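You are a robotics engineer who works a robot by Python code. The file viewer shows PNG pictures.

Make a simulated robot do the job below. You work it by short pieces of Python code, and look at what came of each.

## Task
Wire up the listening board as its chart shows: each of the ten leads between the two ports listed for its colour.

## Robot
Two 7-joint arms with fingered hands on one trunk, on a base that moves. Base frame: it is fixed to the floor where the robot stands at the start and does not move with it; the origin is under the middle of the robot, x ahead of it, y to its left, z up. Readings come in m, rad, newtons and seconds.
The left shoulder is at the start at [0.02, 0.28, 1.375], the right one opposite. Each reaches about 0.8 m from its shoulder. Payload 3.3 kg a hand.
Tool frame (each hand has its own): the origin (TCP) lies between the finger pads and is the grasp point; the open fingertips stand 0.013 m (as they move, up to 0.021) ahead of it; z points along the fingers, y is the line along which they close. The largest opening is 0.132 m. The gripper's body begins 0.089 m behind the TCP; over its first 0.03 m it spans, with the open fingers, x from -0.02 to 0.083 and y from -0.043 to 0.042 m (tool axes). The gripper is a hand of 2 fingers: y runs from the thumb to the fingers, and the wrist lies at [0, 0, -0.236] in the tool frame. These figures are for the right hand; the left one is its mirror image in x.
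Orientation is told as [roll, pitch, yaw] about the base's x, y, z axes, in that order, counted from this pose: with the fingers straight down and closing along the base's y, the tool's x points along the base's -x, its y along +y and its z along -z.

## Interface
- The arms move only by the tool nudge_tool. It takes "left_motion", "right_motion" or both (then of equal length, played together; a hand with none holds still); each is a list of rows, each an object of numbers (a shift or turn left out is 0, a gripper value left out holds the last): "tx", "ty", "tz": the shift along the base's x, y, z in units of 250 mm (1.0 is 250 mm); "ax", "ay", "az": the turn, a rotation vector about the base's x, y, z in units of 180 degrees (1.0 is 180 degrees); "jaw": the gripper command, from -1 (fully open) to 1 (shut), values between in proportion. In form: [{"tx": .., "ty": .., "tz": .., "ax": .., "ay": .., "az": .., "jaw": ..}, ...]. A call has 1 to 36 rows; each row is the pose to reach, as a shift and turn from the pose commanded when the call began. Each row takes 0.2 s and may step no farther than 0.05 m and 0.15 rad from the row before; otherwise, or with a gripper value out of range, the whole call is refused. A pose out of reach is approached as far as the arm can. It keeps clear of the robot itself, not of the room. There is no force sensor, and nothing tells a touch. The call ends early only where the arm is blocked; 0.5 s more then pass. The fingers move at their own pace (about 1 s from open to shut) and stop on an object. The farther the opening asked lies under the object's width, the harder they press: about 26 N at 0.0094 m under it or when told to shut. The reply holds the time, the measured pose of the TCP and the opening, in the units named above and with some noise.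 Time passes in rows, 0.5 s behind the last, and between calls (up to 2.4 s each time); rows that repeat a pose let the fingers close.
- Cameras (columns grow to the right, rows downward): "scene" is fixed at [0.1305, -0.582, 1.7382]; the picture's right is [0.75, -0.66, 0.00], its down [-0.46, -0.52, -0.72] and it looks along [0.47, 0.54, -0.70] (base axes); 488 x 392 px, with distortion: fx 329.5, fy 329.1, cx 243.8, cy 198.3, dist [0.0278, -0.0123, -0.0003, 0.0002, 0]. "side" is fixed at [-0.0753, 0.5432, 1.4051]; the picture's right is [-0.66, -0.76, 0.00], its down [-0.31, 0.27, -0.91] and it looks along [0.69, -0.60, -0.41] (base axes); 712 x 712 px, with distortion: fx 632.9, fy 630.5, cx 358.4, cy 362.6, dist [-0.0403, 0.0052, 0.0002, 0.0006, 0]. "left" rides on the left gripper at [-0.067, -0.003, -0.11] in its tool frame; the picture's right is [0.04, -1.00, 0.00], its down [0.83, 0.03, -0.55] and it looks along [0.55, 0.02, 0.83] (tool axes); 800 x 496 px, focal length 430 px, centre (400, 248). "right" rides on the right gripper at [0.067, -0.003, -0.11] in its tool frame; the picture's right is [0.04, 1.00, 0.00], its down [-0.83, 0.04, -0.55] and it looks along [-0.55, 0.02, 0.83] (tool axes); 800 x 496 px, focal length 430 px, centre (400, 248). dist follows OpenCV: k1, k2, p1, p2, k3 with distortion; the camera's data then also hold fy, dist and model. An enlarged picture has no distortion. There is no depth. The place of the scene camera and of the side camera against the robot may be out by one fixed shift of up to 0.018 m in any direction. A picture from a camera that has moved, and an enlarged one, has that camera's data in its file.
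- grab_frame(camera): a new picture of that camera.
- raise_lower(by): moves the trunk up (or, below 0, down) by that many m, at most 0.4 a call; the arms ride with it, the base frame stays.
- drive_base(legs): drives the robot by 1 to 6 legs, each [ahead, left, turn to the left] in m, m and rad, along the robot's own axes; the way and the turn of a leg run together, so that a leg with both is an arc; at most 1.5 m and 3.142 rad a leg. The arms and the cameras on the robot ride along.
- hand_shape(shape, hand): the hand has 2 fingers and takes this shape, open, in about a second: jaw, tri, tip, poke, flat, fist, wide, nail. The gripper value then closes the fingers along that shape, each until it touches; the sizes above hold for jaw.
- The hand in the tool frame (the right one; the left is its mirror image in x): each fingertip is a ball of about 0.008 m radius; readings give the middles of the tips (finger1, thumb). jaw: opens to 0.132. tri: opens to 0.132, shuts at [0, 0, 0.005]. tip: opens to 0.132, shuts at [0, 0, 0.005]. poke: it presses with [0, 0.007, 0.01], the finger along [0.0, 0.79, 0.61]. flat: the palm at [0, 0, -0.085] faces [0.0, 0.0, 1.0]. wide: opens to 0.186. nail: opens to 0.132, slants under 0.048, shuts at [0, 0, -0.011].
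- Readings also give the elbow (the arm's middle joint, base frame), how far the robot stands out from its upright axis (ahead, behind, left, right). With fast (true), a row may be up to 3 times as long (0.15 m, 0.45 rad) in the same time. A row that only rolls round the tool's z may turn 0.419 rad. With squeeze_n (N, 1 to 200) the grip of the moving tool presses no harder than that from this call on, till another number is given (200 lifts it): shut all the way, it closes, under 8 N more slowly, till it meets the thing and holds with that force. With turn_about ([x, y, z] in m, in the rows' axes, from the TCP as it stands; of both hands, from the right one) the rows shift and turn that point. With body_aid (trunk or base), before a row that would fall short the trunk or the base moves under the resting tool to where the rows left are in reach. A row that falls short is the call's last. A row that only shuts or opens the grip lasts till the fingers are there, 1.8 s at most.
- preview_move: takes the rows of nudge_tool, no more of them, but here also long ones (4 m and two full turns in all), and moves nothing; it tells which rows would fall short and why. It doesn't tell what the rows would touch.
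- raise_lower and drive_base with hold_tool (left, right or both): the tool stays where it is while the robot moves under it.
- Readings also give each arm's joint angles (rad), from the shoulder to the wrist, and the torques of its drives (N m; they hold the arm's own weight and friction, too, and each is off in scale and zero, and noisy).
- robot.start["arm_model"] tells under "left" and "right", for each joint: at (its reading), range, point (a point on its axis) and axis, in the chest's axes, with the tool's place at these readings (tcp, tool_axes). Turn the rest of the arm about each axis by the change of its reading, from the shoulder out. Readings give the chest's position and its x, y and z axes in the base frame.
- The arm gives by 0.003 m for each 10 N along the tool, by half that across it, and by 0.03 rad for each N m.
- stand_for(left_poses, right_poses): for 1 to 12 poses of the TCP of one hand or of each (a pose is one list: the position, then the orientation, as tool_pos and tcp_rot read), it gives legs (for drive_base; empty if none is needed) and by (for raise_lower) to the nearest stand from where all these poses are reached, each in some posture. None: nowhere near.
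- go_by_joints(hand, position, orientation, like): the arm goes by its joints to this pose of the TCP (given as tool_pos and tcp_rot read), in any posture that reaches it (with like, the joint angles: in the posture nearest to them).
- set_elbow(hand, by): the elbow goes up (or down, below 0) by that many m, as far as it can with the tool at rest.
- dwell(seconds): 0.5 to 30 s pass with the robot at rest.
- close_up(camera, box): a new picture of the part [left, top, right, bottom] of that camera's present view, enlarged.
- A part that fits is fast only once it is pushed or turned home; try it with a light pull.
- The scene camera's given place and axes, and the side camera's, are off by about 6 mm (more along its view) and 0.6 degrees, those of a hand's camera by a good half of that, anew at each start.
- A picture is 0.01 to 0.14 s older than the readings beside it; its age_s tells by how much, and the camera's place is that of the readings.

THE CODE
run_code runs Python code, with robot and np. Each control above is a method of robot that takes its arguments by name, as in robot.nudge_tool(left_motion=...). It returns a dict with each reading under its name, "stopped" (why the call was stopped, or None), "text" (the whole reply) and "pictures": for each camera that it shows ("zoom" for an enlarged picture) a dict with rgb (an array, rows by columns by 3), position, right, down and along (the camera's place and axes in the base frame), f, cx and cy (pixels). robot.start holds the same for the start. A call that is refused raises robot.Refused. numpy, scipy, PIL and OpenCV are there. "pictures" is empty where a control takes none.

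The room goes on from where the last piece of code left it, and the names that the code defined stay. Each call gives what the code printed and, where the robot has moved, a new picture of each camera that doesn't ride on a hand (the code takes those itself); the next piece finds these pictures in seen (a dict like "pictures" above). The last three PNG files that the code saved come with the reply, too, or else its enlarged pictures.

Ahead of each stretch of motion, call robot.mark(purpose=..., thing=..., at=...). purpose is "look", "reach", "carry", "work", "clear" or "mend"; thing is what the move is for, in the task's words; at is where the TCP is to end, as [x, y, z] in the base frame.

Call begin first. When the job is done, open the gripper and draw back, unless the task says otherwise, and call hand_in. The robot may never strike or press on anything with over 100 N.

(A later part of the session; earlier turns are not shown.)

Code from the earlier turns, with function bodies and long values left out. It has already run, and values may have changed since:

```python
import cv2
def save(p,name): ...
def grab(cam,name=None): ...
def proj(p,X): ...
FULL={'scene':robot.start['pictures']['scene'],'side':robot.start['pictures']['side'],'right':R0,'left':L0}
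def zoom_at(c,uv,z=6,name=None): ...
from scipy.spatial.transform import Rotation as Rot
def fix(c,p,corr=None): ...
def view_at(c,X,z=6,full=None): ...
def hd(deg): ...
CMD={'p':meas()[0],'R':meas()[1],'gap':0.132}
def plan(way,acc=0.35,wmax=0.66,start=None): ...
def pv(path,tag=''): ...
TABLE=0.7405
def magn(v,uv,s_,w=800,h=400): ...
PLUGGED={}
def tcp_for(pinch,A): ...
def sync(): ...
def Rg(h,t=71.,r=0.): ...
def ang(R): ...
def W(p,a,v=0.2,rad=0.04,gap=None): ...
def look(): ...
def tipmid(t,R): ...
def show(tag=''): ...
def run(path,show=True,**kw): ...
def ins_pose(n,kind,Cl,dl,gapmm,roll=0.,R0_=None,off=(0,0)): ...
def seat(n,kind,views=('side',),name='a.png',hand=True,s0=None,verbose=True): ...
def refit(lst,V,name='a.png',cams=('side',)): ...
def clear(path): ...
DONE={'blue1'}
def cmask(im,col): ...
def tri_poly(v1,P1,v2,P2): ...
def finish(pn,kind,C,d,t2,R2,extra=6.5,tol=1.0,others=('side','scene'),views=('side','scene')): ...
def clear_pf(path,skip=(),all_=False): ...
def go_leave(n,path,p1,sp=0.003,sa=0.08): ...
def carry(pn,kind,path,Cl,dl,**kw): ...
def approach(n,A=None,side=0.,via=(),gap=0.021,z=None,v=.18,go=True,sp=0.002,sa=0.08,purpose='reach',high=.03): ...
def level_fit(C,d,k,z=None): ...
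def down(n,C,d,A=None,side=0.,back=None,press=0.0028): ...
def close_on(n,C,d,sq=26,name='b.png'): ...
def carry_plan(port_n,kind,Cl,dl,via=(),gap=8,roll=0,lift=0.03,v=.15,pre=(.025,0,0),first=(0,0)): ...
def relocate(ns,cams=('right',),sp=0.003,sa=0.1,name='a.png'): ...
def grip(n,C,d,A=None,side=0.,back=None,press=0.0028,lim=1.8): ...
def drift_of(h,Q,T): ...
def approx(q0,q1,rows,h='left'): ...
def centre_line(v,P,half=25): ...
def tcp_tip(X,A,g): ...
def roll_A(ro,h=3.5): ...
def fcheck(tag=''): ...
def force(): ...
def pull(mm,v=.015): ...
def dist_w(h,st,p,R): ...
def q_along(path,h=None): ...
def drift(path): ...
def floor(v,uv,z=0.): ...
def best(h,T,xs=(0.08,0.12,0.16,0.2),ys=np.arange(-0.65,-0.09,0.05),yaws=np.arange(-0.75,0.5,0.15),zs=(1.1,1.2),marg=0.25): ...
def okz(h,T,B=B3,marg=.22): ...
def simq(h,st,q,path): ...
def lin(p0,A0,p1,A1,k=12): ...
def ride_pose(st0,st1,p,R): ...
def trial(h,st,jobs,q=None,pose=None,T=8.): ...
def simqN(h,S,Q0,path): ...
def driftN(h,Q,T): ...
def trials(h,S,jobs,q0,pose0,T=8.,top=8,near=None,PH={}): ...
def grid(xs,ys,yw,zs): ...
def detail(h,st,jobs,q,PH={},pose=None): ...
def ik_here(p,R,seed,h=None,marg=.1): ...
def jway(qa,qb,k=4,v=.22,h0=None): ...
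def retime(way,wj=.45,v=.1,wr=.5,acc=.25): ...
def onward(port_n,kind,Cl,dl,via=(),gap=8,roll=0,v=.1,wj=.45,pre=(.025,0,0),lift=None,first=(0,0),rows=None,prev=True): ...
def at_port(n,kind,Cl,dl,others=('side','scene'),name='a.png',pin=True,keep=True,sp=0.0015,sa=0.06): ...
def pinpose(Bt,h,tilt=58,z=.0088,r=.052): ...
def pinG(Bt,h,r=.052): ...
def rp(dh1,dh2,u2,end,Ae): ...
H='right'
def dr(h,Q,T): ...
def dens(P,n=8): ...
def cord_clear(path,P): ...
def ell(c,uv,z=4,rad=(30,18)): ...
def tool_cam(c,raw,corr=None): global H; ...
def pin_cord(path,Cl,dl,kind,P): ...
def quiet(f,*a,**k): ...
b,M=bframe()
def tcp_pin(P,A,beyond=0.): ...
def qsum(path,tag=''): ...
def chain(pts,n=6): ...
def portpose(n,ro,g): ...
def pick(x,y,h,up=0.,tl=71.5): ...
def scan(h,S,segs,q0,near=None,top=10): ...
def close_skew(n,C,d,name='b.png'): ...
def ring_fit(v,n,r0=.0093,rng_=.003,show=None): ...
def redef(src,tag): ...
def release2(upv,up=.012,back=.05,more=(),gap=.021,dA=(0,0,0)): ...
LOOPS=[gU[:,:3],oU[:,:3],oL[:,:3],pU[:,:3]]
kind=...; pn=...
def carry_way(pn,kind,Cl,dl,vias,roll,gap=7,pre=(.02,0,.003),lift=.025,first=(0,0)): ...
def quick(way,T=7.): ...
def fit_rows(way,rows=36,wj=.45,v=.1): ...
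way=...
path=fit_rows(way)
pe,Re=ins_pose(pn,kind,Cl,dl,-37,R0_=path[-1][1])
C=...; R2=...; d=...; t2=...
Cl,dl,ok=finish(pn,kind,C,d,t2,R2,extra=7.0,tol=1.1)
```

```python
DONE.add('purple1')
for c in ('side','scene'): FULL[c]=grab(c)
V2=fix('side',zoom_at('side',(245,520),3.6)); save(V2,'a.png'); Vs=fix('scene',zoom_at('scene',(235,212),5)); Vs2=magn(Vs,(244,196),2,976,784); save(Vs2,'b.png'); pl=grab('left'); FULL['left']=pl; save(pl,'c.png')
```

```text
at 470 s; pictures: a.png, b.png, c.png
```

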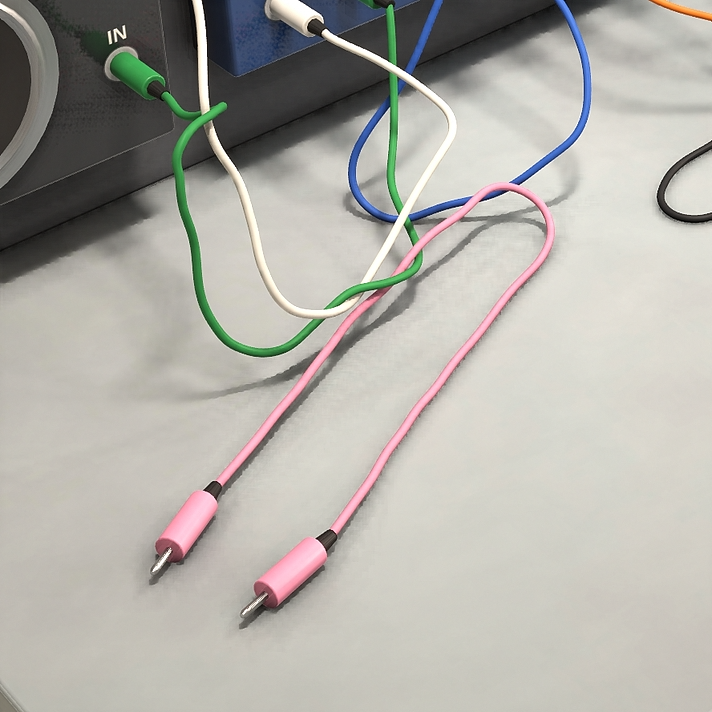

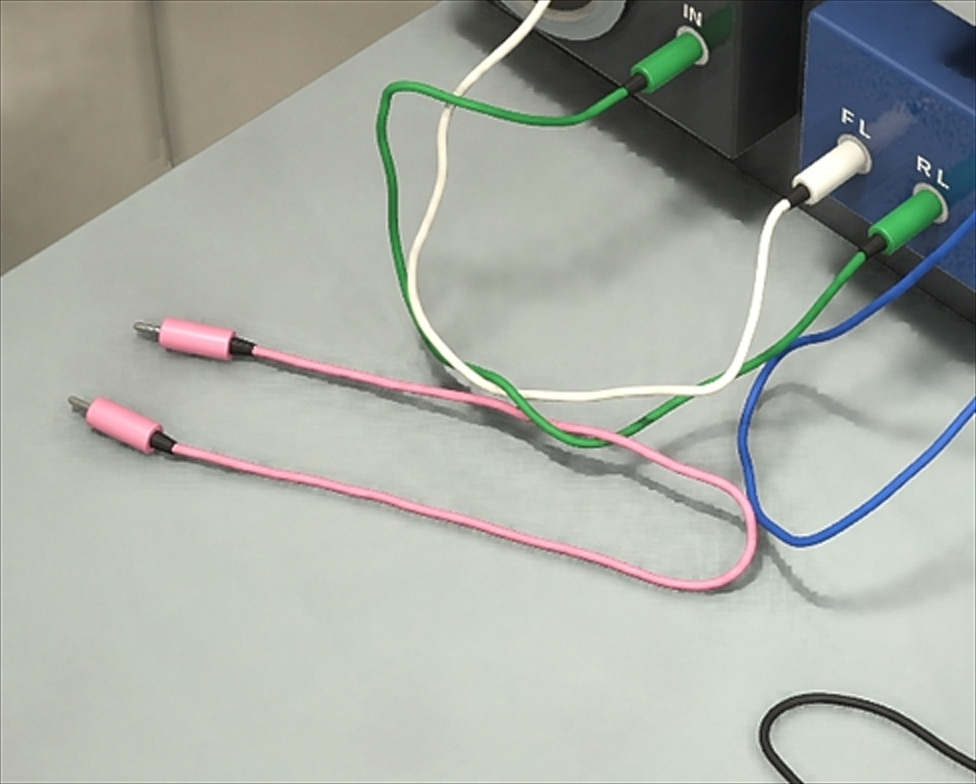

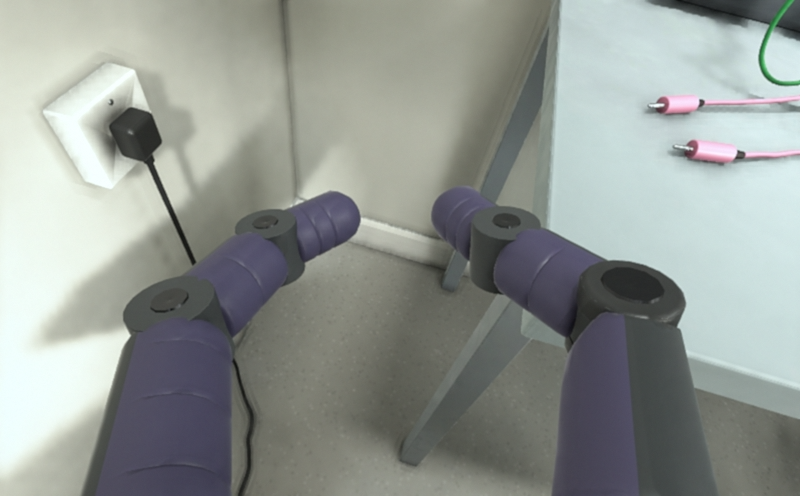

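```python
Ks=[(220,485),(290,395),(345,320),(400,268),(425,240),(465,210),(485,190),(505,186),(530,197),(548,220),(550,240),(535,266),(490,320),(430,395),(335,533)]
Kc=[(610,436),(660,460),(700,476),(730,488),(748,510),(753,540),(745,568),(720,585),(690,586),(640,573),(580,552)]
K3=tri_poly(V2,Ks[3:],Vs2,Kc); print(np.c_[K3[:,:2],(K3[:,2]-TABLE)*1000,K3[:,3]])
Bl=tri_poly(V2,[(385,110),(355,160),(357,195),(390,217),(440,208),(500,190),(545,162),(582,130),(585,70)],Vs2,[(770,365),(745,420),(748,480),(765,520),(800,542),(850,518),(920,460)]); print('blue',np.c_[Bl[:,:2],(Bl[:,2]-TABLE)*1000,Bl[:,3]])
refit([('pink1',(187,525),(153,573)),('pink2',(291,572),(242,615))],V2,cams=('side','scene'))
```

```text
[[ 0.71   0.071 28.475  0.   ]
 [ 0.716  0.049 28.615  0.   ]
 [ 0.719  0.029 33.931  0.   ]
 [ 0.728  0.021 26.013  0.   ]
 [ 0.728  0.01  22.665  0.   ]
 [ 0.723  0.002 16.103  0.   ]
 [ 0.716 -0.002  8.084  0.   ]
 [ 0.705  0.002  2.867  0.   ]
 [ 0.698  0.01   0.227  0.   ]
 [ 0.684  0.025  5.848  0.   ]
 [ 0.667  0.041 18.286  0.   ]]
blue [[  0.789   0.062  21.349   0.   ]
 [  0.771   0.057   4.898   0.   ]
 [  0.745   0.028  12.798   0.   ]
 [  0.727   0.     26.223   0.   ]
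 [  0.722  -0.024  37.89    0.   ]
 [  0.78    0.003 -15.644   0.   ]
 [  0.843   0.023 -43.969   0.   ]]
pink1 C [0.63  0.242 0.746] head 123.6 pitch 0.3 inl [105, 84]/[106, 120] med [0.011, 0.072] off face 0.198
pink2 C [0.579 0.222 0.746] head 107.7 pitch 0.2 inl [86, 87]/[93, 132] med [0.044, 0.065] off face 0.25
at 470 s; pictures: a.png
```

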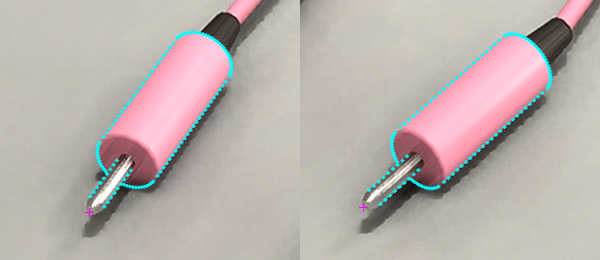

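```python
PB=np.array([.722,.002,.756]); Ab=[28,70,0]; pre=tcp_pin(PB,Ab,-.045)+[0,0,.012]
upv=Rot.from_rotvec(np.radians(14)*M[0]).apply(M[2])
rel_path=release2(upv,up=.016,back=.045,more=[W([.715,-.29,.885],[12,70,8],v=.12)]); st0=dict(p=rel_path[-1][0],R=rel_path[-1][1],gap=.021)
way=[W([.64,-.255,.925],[24,70,3],v=.16,rad=.05),W([.615,-.12,.895],[28,70,0],v=.18,rad=.05),W(pre+[-.02,-.015,.035],Ab,v=.15,rad=.03,gap=.024),W(pre,Ab,v=.08)]
p2=plan(way,start=st0); qsum(rel_path+p2); print([cord_clear(p2,X_)[:3] for X_ in LOOPS]); ok=pv(rel_path+p2)
p3=plan([W(tcp_pin(PB,Ab,.006),Ab,v=.06,rad=.001),W(tcp_pin([.62,-.085,.785],[42,70,0]),[42,70,0],v=.1,rad=.05),W(tcp_pin([.475,-.255,.765],[55,68,0]),[55,68,0],v=.1)],start=dict(p=pre,R=Rg(*Ab),gap=.024)); qsum(rel_path+p2+p3); pv((rel_path+p2+p3)[1::2]); print(clear_pf(p3))
```

```text
lag 4.2 {'board': (6.7, 'F0', 0), 'table': (94.7, 'F0', 0), 'plugs': (47.9, 'T1', 'A_FR', 0)}
 26 err 0.3 min [ 0.01 -0.02 -0.38  1.39 -0.62 -0.98  1.57] max [ 0.5   0.75  0.14  2.34  0.16 -0.55  2.78] end [ 0.23 -0.02 -0.38  1.6   0.15 -0.56  1.59]
[(32.4, 'T0', 0), (52.6, 'F0', 5), (47.4, 'F1', 14), (51.5, 'F1', 12)]
 26 every row is in reach
 50 err 0.4 min [-0.71 -0.07 -0.38  1.26 -0.62 -0.98  1.57] max [0.5  0.75 0.31 2.34 0.16 0.17 2.78] end [-0.71  0.73  0.31  2.08 -0.55  0.17  2.11]
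 25 every row is in reach
[(46.6, 'F2', 'red1', 23), (69.7, 'F1', 'red2', 23)]
at 470 s; pictures: scene, side
```

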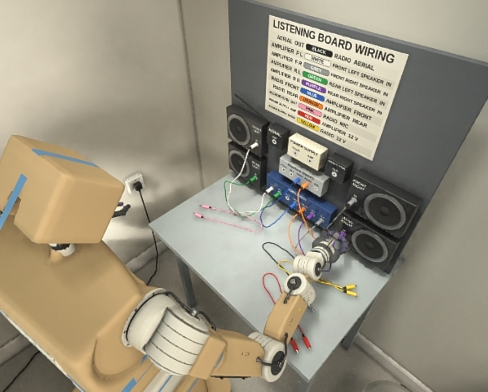

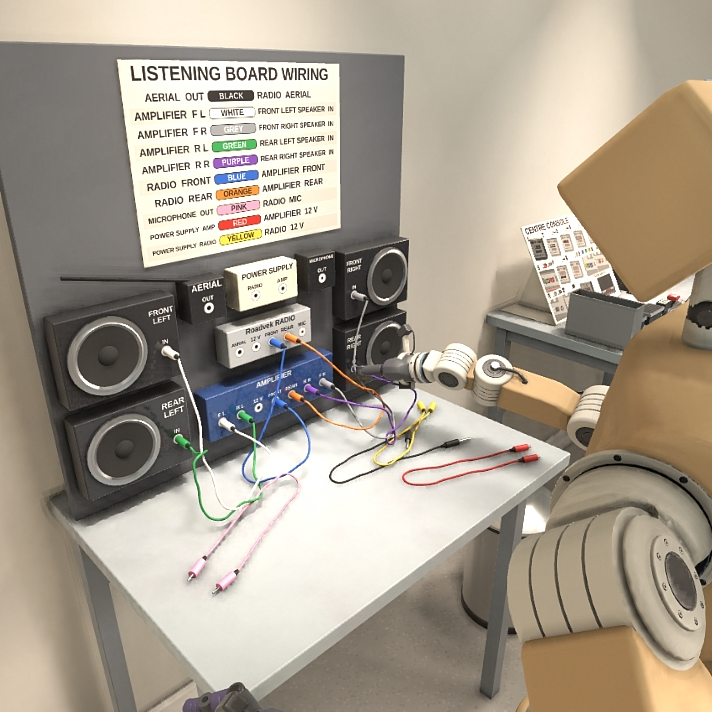

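```python
PLUGGED['S_RR']='purple'; robot.mark(purpose='clear',thing='purple plug, seated',at=[float(x) for x in rel_path[-1][0]]); run(rel_path)
for c in ('side','scene'): FULL[c]=grab(c)
s=seat('S_RR','big',views=('side','scene'),name='b.png',hand=True); p,t,R=look(); save(p,'a.png'); Va=fix('side',zoom_at('side',(375,385),3.6)); save(Va,'c.png')
```

```text
t 473.0 rows 11 at [ 0.718 -0.288  0.885] [11.6 70.   7.9] err [2.6 1.7 0.3] gap 0.0208 q [ 0.1   0.63  0.07  2.03 -0.39 -0.76  2.57]
S_RR stands out by mm [0.1, -0.7, -0.4]
at 473 s; pictures: scene, side, b.png, a.png, c.png
```

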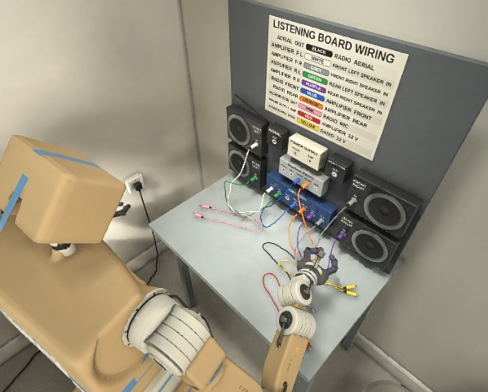

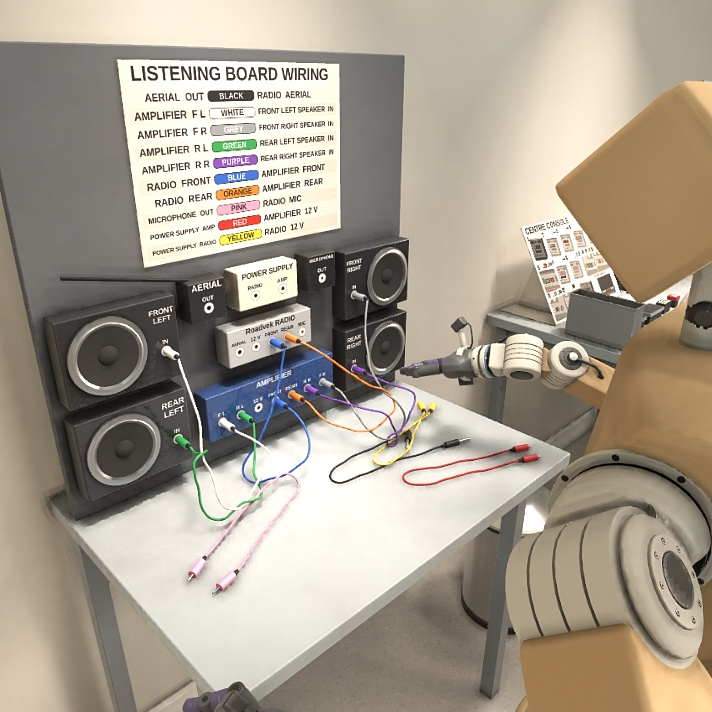

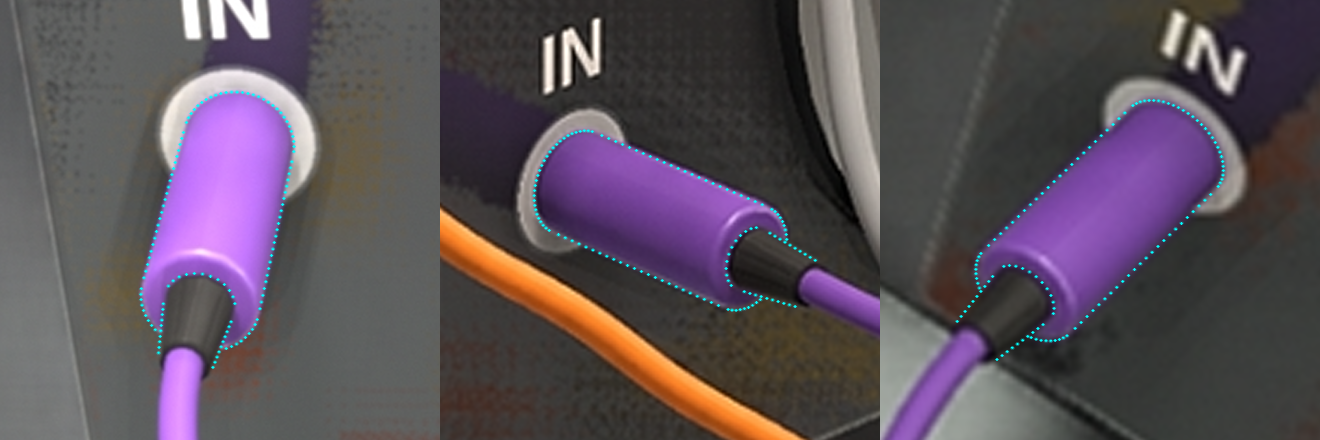

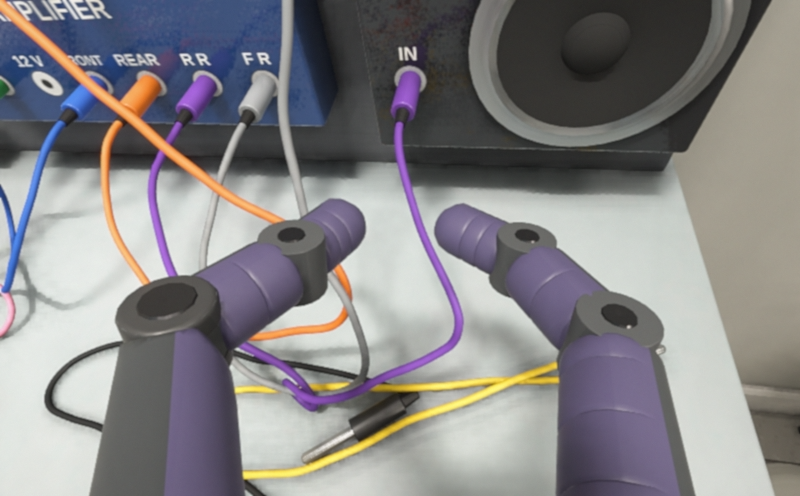

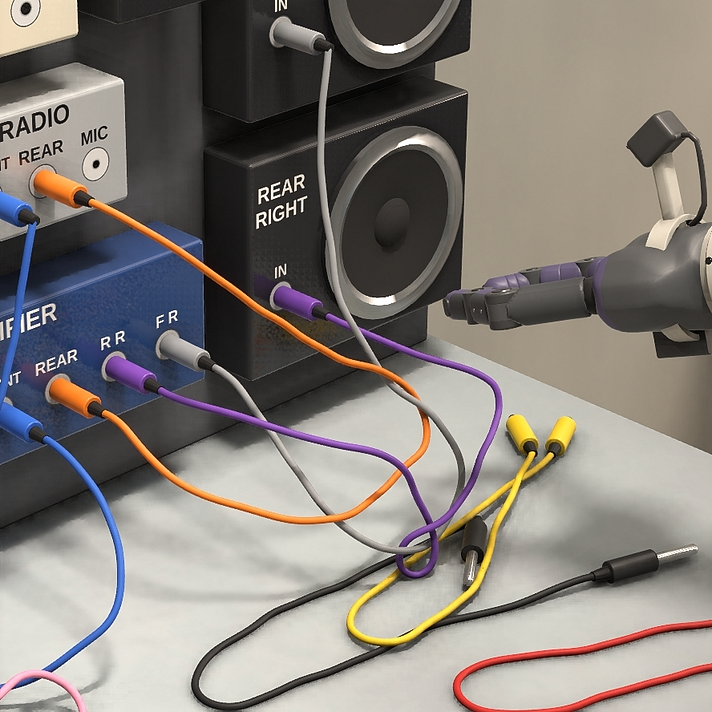

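```python
t,R=sync(); way=[W([.64,-.255,.925],[24,70,3],v=.16,rad=.05),W([.615,-.12,.895],[28,70,0],v=.18,rad=.05),W(pre+[-.02,-.015,.035],Ab,v=.15,rad=.03,gap=.024),W(pre,Ab,v=.08)]
p2=plan(way); qsum(p2)
if pv(p2):
    robot.mark(purpose='reach',thing='pink lead, its bight, to draw the plugs free and round',at=[float(x) for x in tcp_pin(PB,Ab,.006)]); run(p2)
    for c in ('side','scene'): FULL[c]=grab(c)
    p,t,R=look(); Vr=view_at(H,PB,2); save(Vr,'a.png'); V2=fix('side',zoom_at('side',(290,480),6)); save(V2,'b.png')
```

```text
15 err 0.2 min [ 0.01 -0.02 -0.37  1.61 -0.62 -0.98  1.57] max [ 0.23  0.76  0.13  2.35  0.16 -0.56  2.79] end [ 0.23 -0.02 -0.37  1.61  0.15 -0.56  1.58]
 15 every row is in reach
t 476.3 rows 15 at [ 0.68  -0.021  0.787] [28.  69.8 -0.1] err [-1.  -0.3  1.8] gap 0.024 q [ 0.2  -0.04 -0.35  1.64  0.14 -0.58  1.56]
at 476 s; pictures: scene, side, a.png, b.png
```

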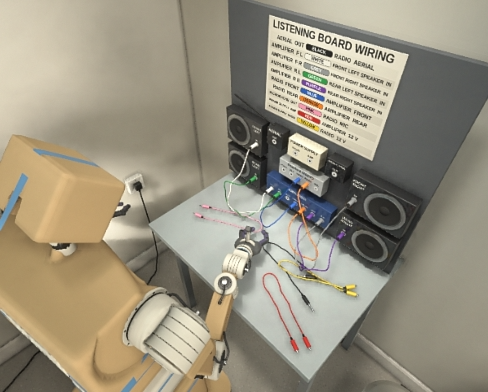

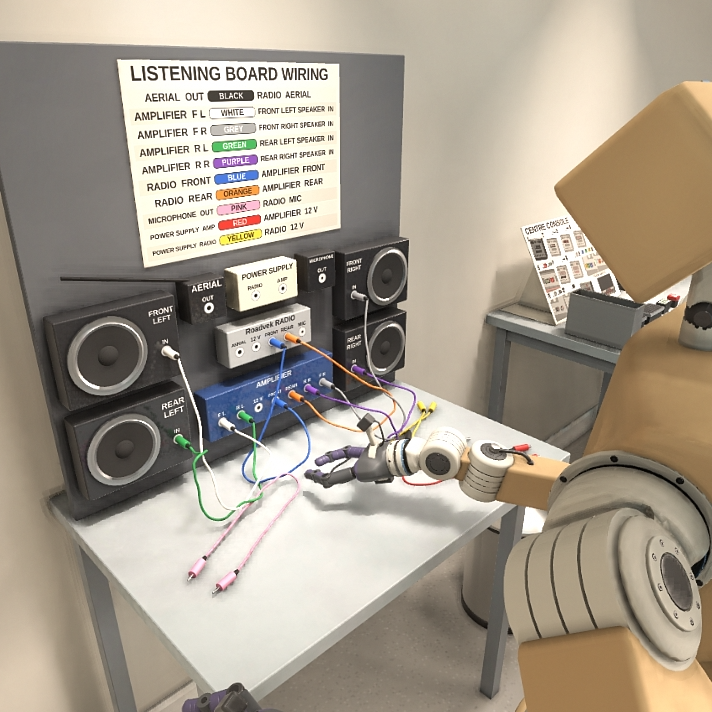

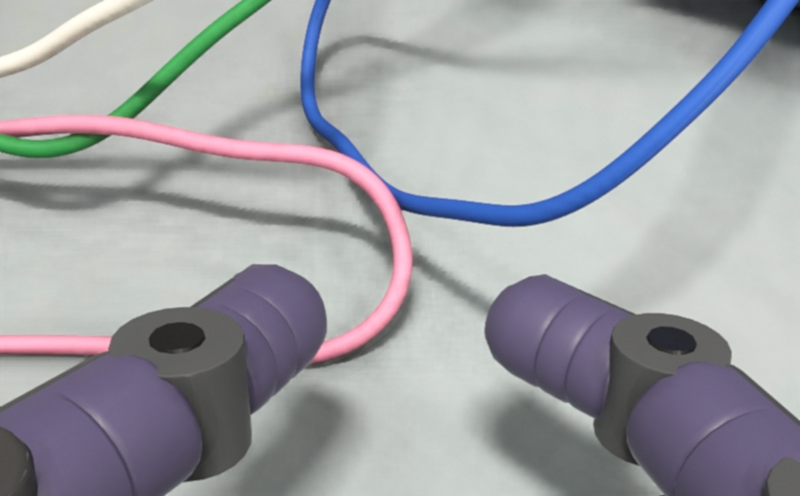

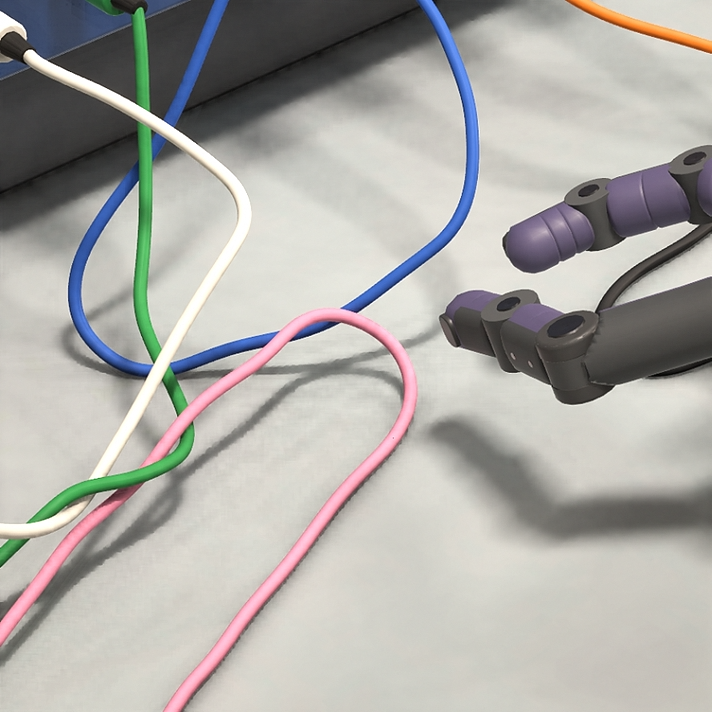

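```python
K3=tri_poly(V2,[(185,418),(225,385),(262,358),(292,328),(325,314),(360,322),(392,345),(409,385),(402,430),(375,460),(330,510)],Vr,[(200,140),(280,152),(330,158),(365,178),(392,212),(403,255),(396,295),(375,325),(340,346)]); print('pink',np.c_[K3[:,:2],(K3[:,2]-TABLE)*1000,K3[:,3]])
Bl=tri_poly(V2,[(90,240),(75,290),(90,340),(125,367),(170,368),(230,348),(300,332),(350,308),(400,272),(445,238),(468,195),(470,130)],Vr,[(315,20),(308,90),(325,130),(360,165),(405,202),(460,211),(520,216),(580,195),(650,145)]); print('blue',np.c_[Bl[:,:2],(Bl[:,2]-TABLE)*1000,Bl[:,3]])
```

```text
pink [[ 0.713  0.045 32.879  0.   ]
 [ 0.718  0.028 33.504  0.   ]
 [ 0.731  0.025 24.121  0.001]
 [ 0.744  0.024  9.479  0.   ]
 [ 0.727  0.007 20.64   0.   ]
 [ 0.721  0.001 15.599  0.   ]
 [ 0.715 -0.001 10.467  0.   ]
 [ 0.708  0.     6.482  0.   ]
 [ 0.702  0.005  3.289  0.   ]]
blue [[  0.785   0.064  15.268   0.   ]
 [  0.772   0.059   2.867   0.   ]
 [  0.757   0.043   6.818   0.   ]
 [  0.691  -0.007  65.686   0.   ]
 [  0.729   0.005  22.664   0.   ]
 [  0.726  -0.009  29.301   0.   ]
 [  0.778  -0.005 -16.993   0.   ]
 [  0.721  -0.033  49.254   0.   ]
 [  0.925  -0.013 -92.463   0.   ]]
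at 476 s; pictures: none, as the robot has not moved
```

```python
Ab=[23,69,0]; G=np.array([.7185,.001,TABLE+.0088]); t,R=sync(); pg=tcp_for(G,Ab)
path=plan([W(pg-.012*hd(23)+[0,0,.012],Ab,v=.06,rad=.008,gap=.021),W(pg,Ab,v=.04)]); print(clear(path),cord_clear(path,K3[[0,1,4,5,6,7,8],:3]),cord_clear(path,Bl[[4,5,7],:3])); qsum(path)
if pv(path):
    run(path); p,t,R=look(); Vr=view_at(H,G,2); im=np.ascontiguousarray(Vr['rgb']).copy(); q=proj(Vr,tipmid(t,R)); cv2.drawMarker(im,(int(q[0]),int(q[1])),(255,0,0),cv2.MARKER_CROSS,10,1); save(im,'a.png'); print(tipmid(t,R)-G)
    V2=fix('side',zoom_at('side',(295,482),6)); save(V2,'b.png')
```

```text
{'board': (126.0, 'F0', 5), 'table': (0.7, 'T0', 5), 'plugs': (111.7, 'F0', 'A_FRONT', 3)} (5.7, 'T0', 5, [0.702, 0.005, 0.743]) (7.8, 'F0', 3, [0.725, -0.012, 0.771])
 6 err 0.3 min [ 0.2  -0.14 -0.37  1.28  0.14 -0.58  1.52] max [ 0.35 -0.04 -0.35  1.64  0.27 -0.4   1.56] end [ 0.35 -0.14 -0.36  1.28  0.26 -0.4   1.54]
 6 every row is in reach
t 477.9 rows 6 at [ 0.713 -0.002  0.75 ] [23.1 68.8 -0.1] err [-1.2 -1.  -0.1] gap 0.0215 q [ 0.34 -0.14 -0.35  1.31  0.26 -0.42  1.53]
[-0.001 -0.002 -0.   ]
at 478 s; pictures: scene, side, a.png, b.png
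```

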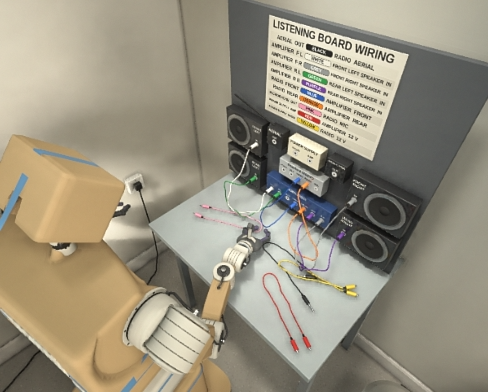

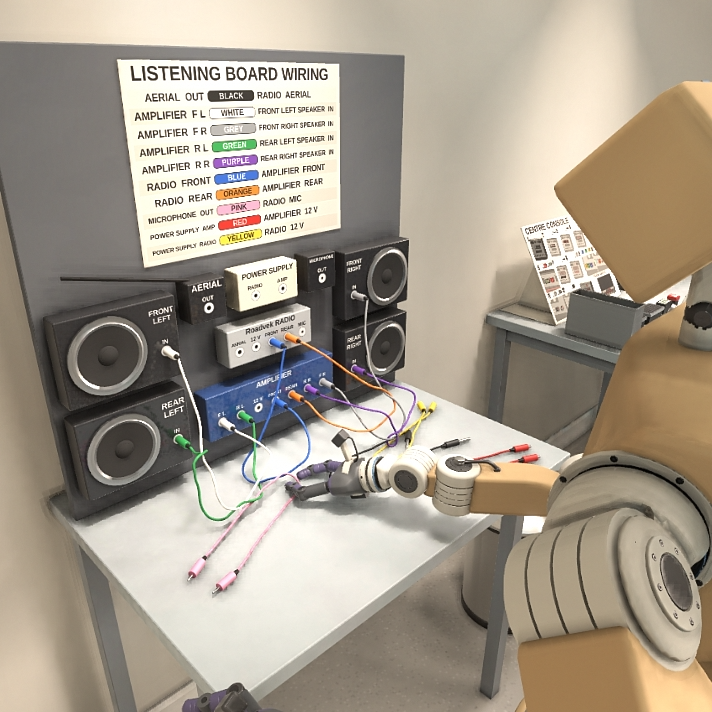

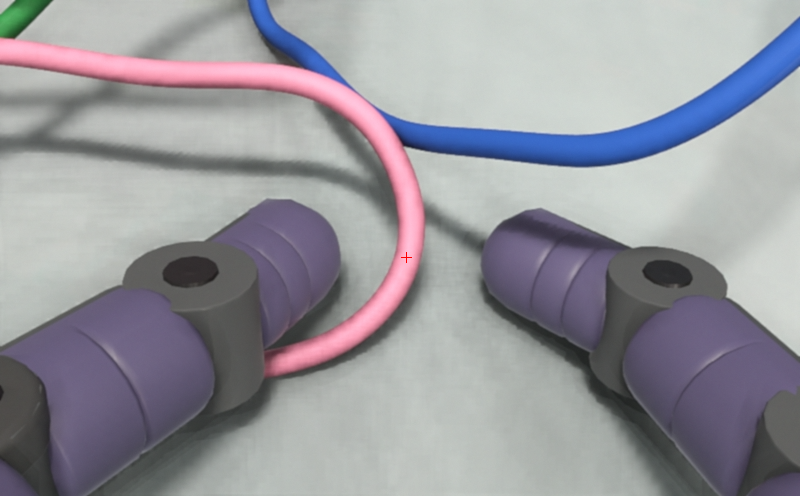

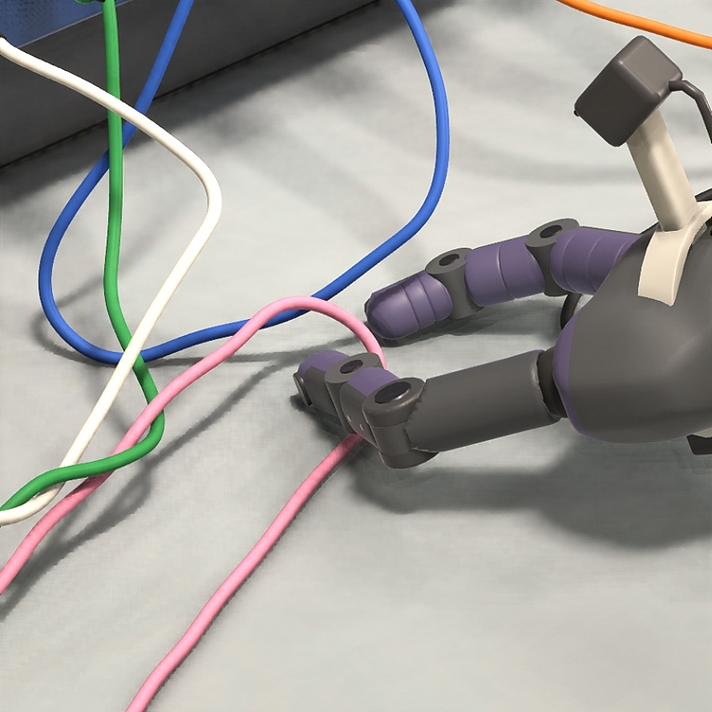

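```python
import inspect
for c in ('side','scene','right'): FULL[c]=grab(c)
save(FULL['side']['rgb'],'a.png'); save(FULL['scene']['rgb'],'b.png'); save(FULL['right']['rgb'],'c.png')
```

```text
at 478 s; pictures: a.png, b.png, c.png
```

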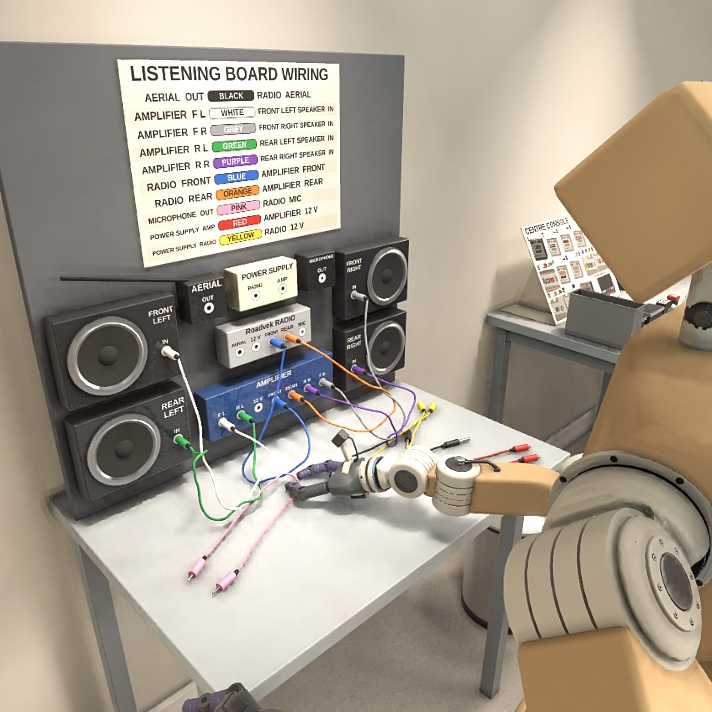

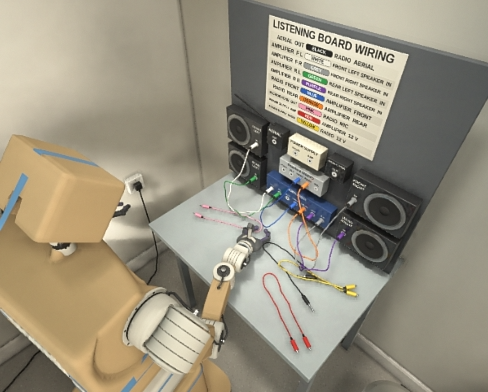

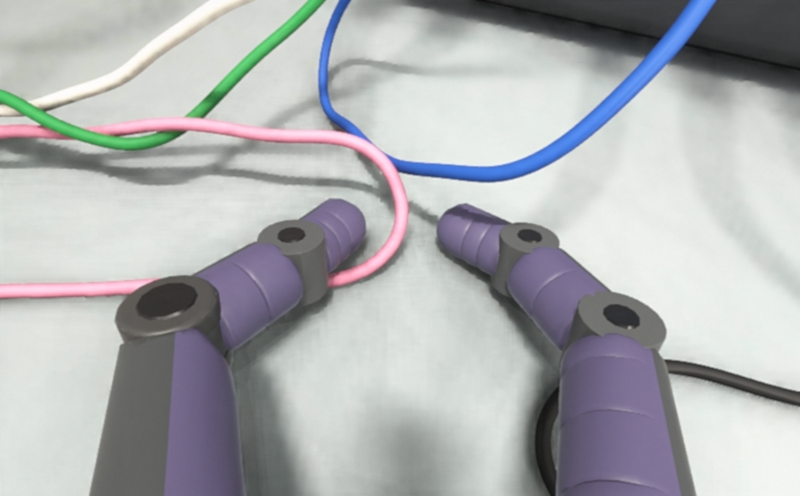

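```python
print(G,Ab,ang(CMD['R']))
p0=CMD['p'].copy(); R0=CMD['R'].copy()
path=[(p0+.0012*hd(23),R0,0.012),(p0+.002*hd(23),R0,0.0),(p0+.002*hd(23),R0,0.0)]
run(path,squeeze_n=8); t,R=show()
v=view_at('right',tipmid(t,R),2.5); save(v,'a.png'); FULL['side']=grab('side'); save(view_at('side',tipmid(t,R),6),'b.png')
```

```text
[0.719 0.001 0.748] [23, 69, 0] [23. 69.  0.]
t 479.6 rows 3 at [ 0.716 -0.002  0.75 ] [23.1 68.8 -0.1] err [-0.2 -0.9 -0.6] gap 0.0068 q [ 0.34 -0.14 -0.35  1.3   0.25 -0.41  1.53]
 pic [ 0.714 -0.002  0.749] [23.1 68.7 -0. ] err [-2.1 -1.2 -0.9] tips [[7.3, 4.0], [-10.2, 2.8]]
at 480 s; pictures: scene, side, a.png, b.png
```

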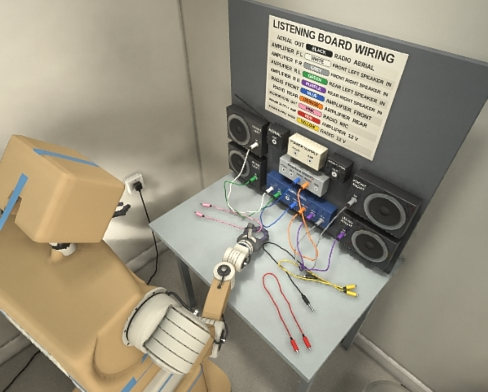

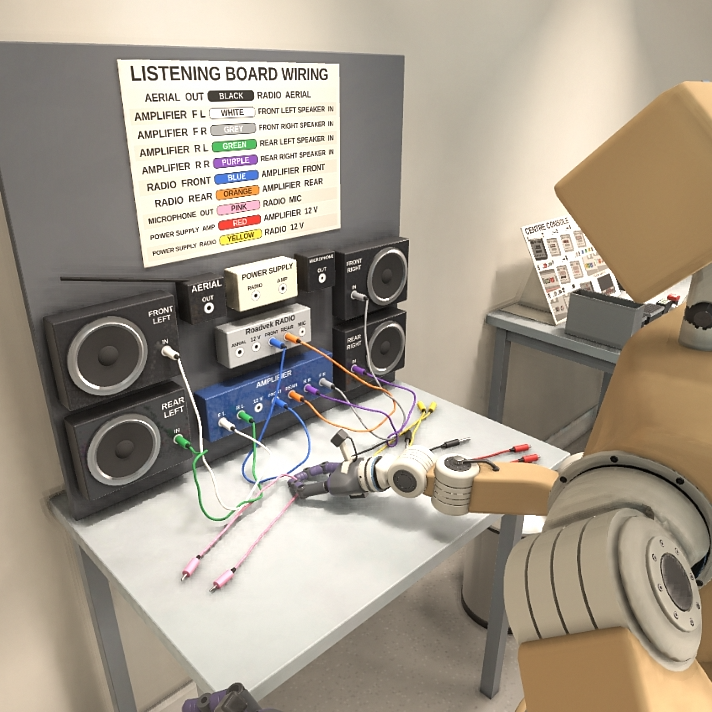

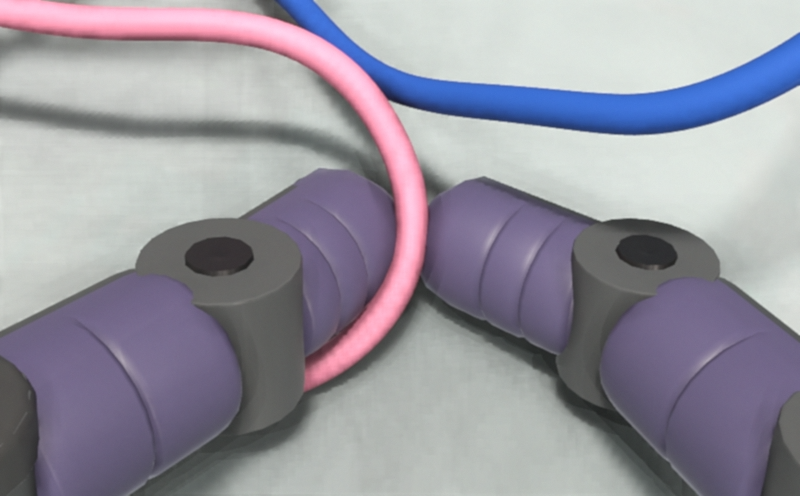

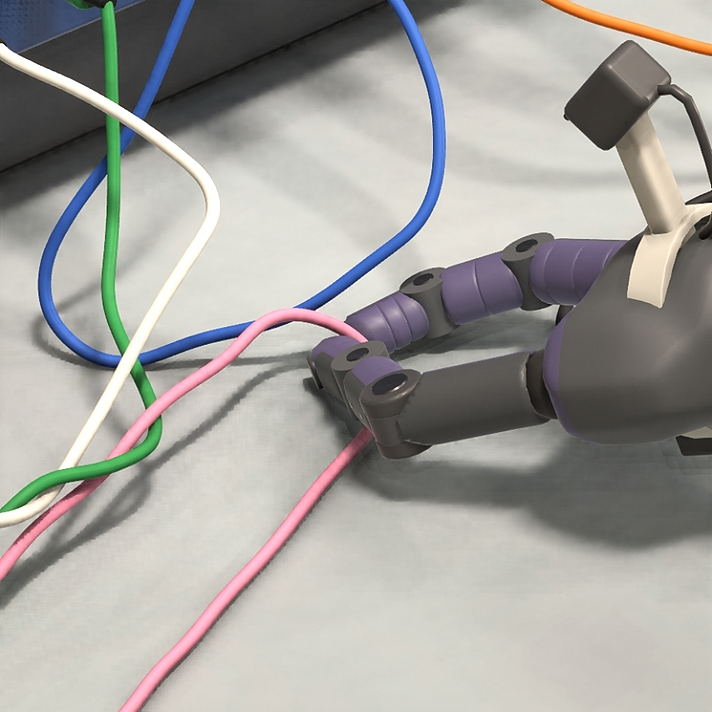

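```python
Pend=tcp_pin((0.475,-0.255,0.765),[55,68,0])
way=[W(CMD['p']+[-.004,-.003,.012],[23,69,0],v=.04,rad=.008),W(tcp_pin((0.62,-0.085,0.785),[42,70,0]),[42,70,0],v=.07,rad=.04),W(Pend,[55,68,0],v=.07)]
path=plan(way); print(len(path),clear(path)); qsum(path)
way1=way[:2]; path1=plan(way1); pv(path1)
robot.mark(purpose='work',thing='pink lead, drawn clear of the green lead',at=[float(x) for x in Pend])
run(path1); t,R=show(); FULL['side']=grab('side'); save(view_at('side',np.array([.68,.04,.75]),3),'b.png'); save(FULL['right'],'a.png')
```

```text
28 {'board': (124.6, 'F0', 0), 'table': (6.7, 'T0', 0), 'plugs': (107.3, 'F0', 'A_FRONT', 1)}
 28 err 0.5 min [-0.7  -0.14 -0.35  1.3  -0.61 -0.55  1.52] max [0.35 0.69 0.35 2.1  0.26 0.17 2.12] end [-0.7   0.69  0.35  2.08 -0.61  0.17  2.09]
 12 every row is in reach
t 483.3 rows 12 at [ 0.616 -0.089  0.786] [41.9 69.9 -0. ] err [-0.7 -0.8 -0.7] gap 0.0011 q [-0.    0.29 -0.15  1.92 -0.41 -0.5   1.95]
 pic [ 0.616 -0.089  0.785] [41.9 69.9  0.2] err [-0.8 -0.9 -1.5] tips [[7.3, 4.0], [-8.5, 3.4]]
at 484 s; pictures: scene, side, b.png, a.png
```

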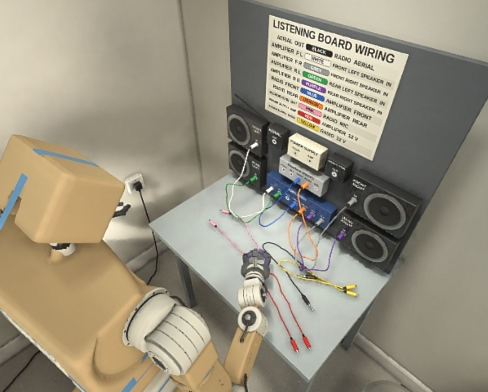

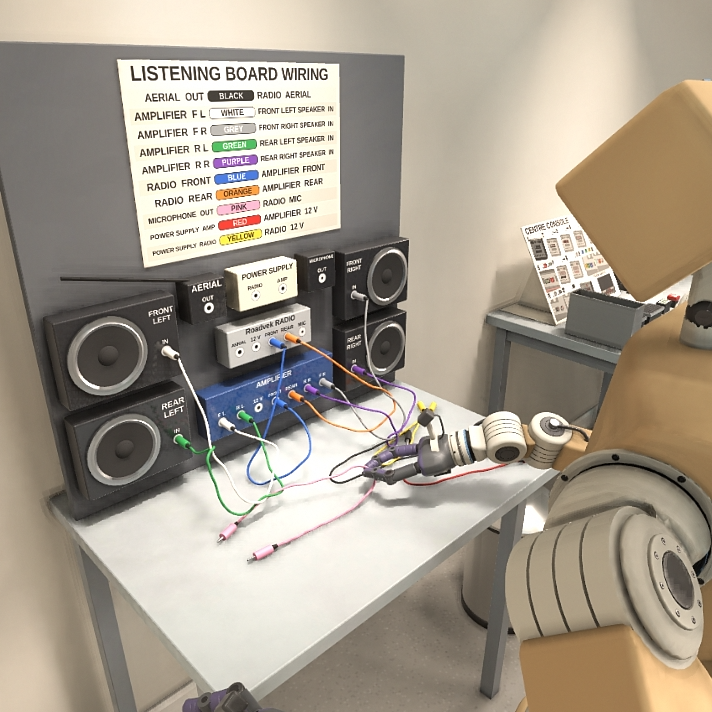

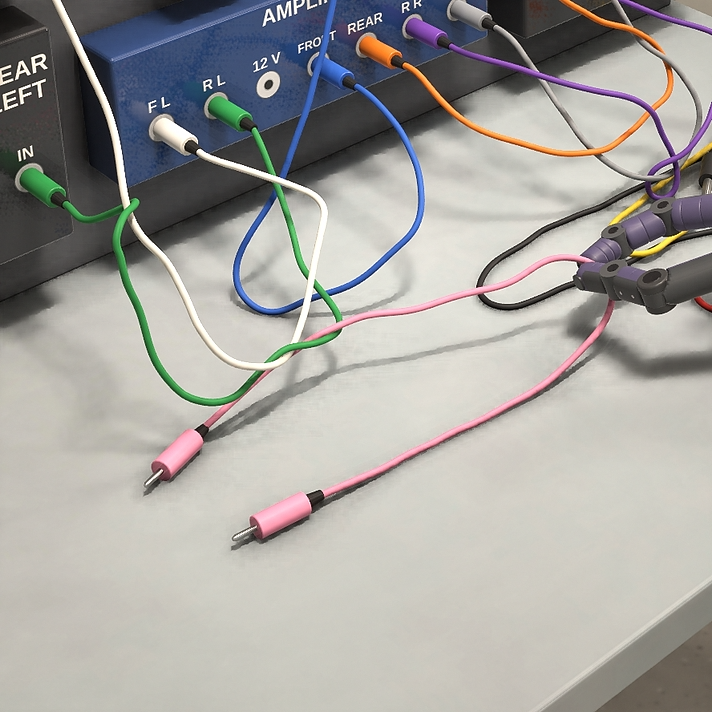

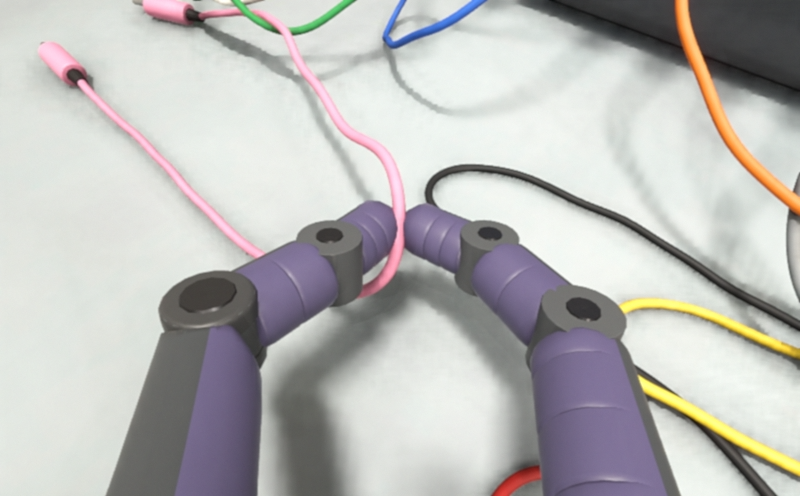

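```python
Pm=tcp_pin((0.535,-0.185,0.775),[50,69,0])
path=plan([W(Pm,[50,69,0],v=.06)]); pv(path)
run(path); t,R=show(); FULL['side']=grab('side'); save(view_at('side',np.array([.66,.0,.75]),3),'b.png'); save(FULL['right'],'a.png')
```

```text
12 every row is in reach
t 487.6 rows 12 at [ 0.532 -0.191  0.778] [49.9 69.   0.1] err [-0.5 -1.5  1. ] gap 0.0012 q [-0.39  0.61  0.1   2.1  -0.54 -0.14  2.14]
 pic [ 0.531 -0.19   0.775] [49.9 69.1  0.2] err [-1.5 -0.9 -1.4] tips [[7.3, 4.0], [-8.5, 3.4]]
at 488 s; pictures: scene, side, b.png, a.png
```

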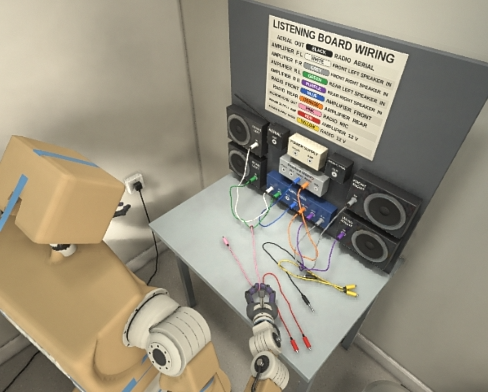

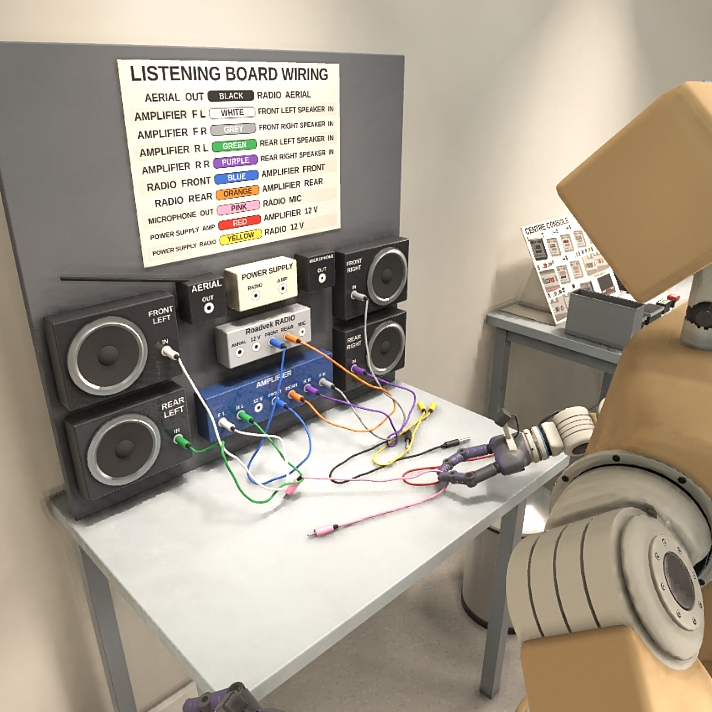

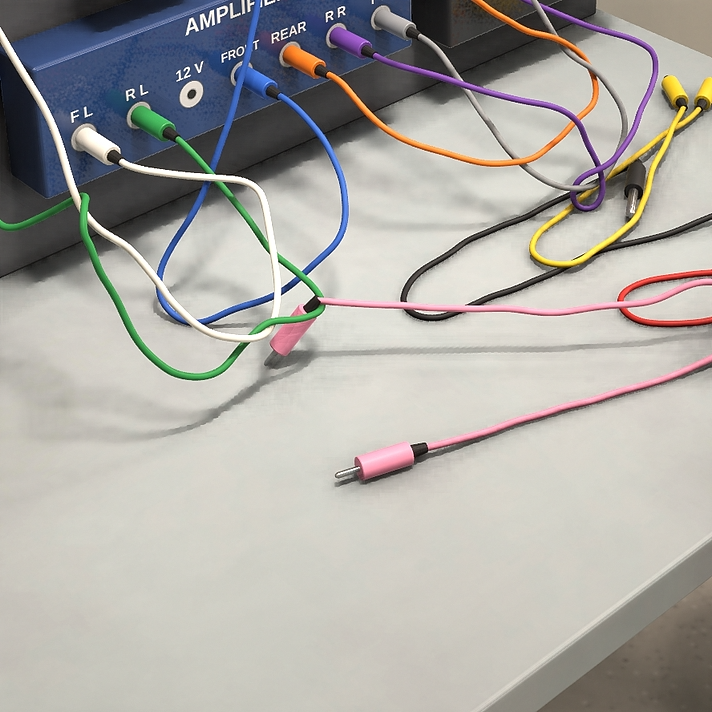

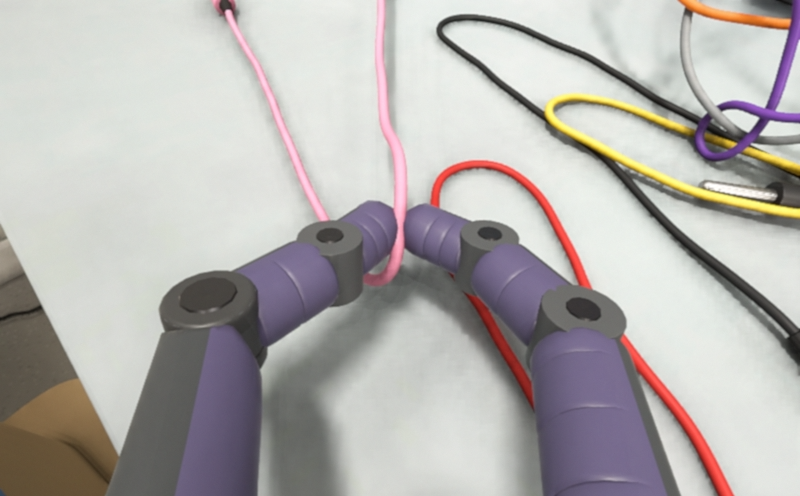

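```python
X=np.array([.665,.03,.765])
FULL['scene']=grab('scene')
save(view_at('side',X,9),'a.png'); save(view_at('scene',X,8),'b.png')
```

```text
at 488 s; pictures: a.png, b.png
```

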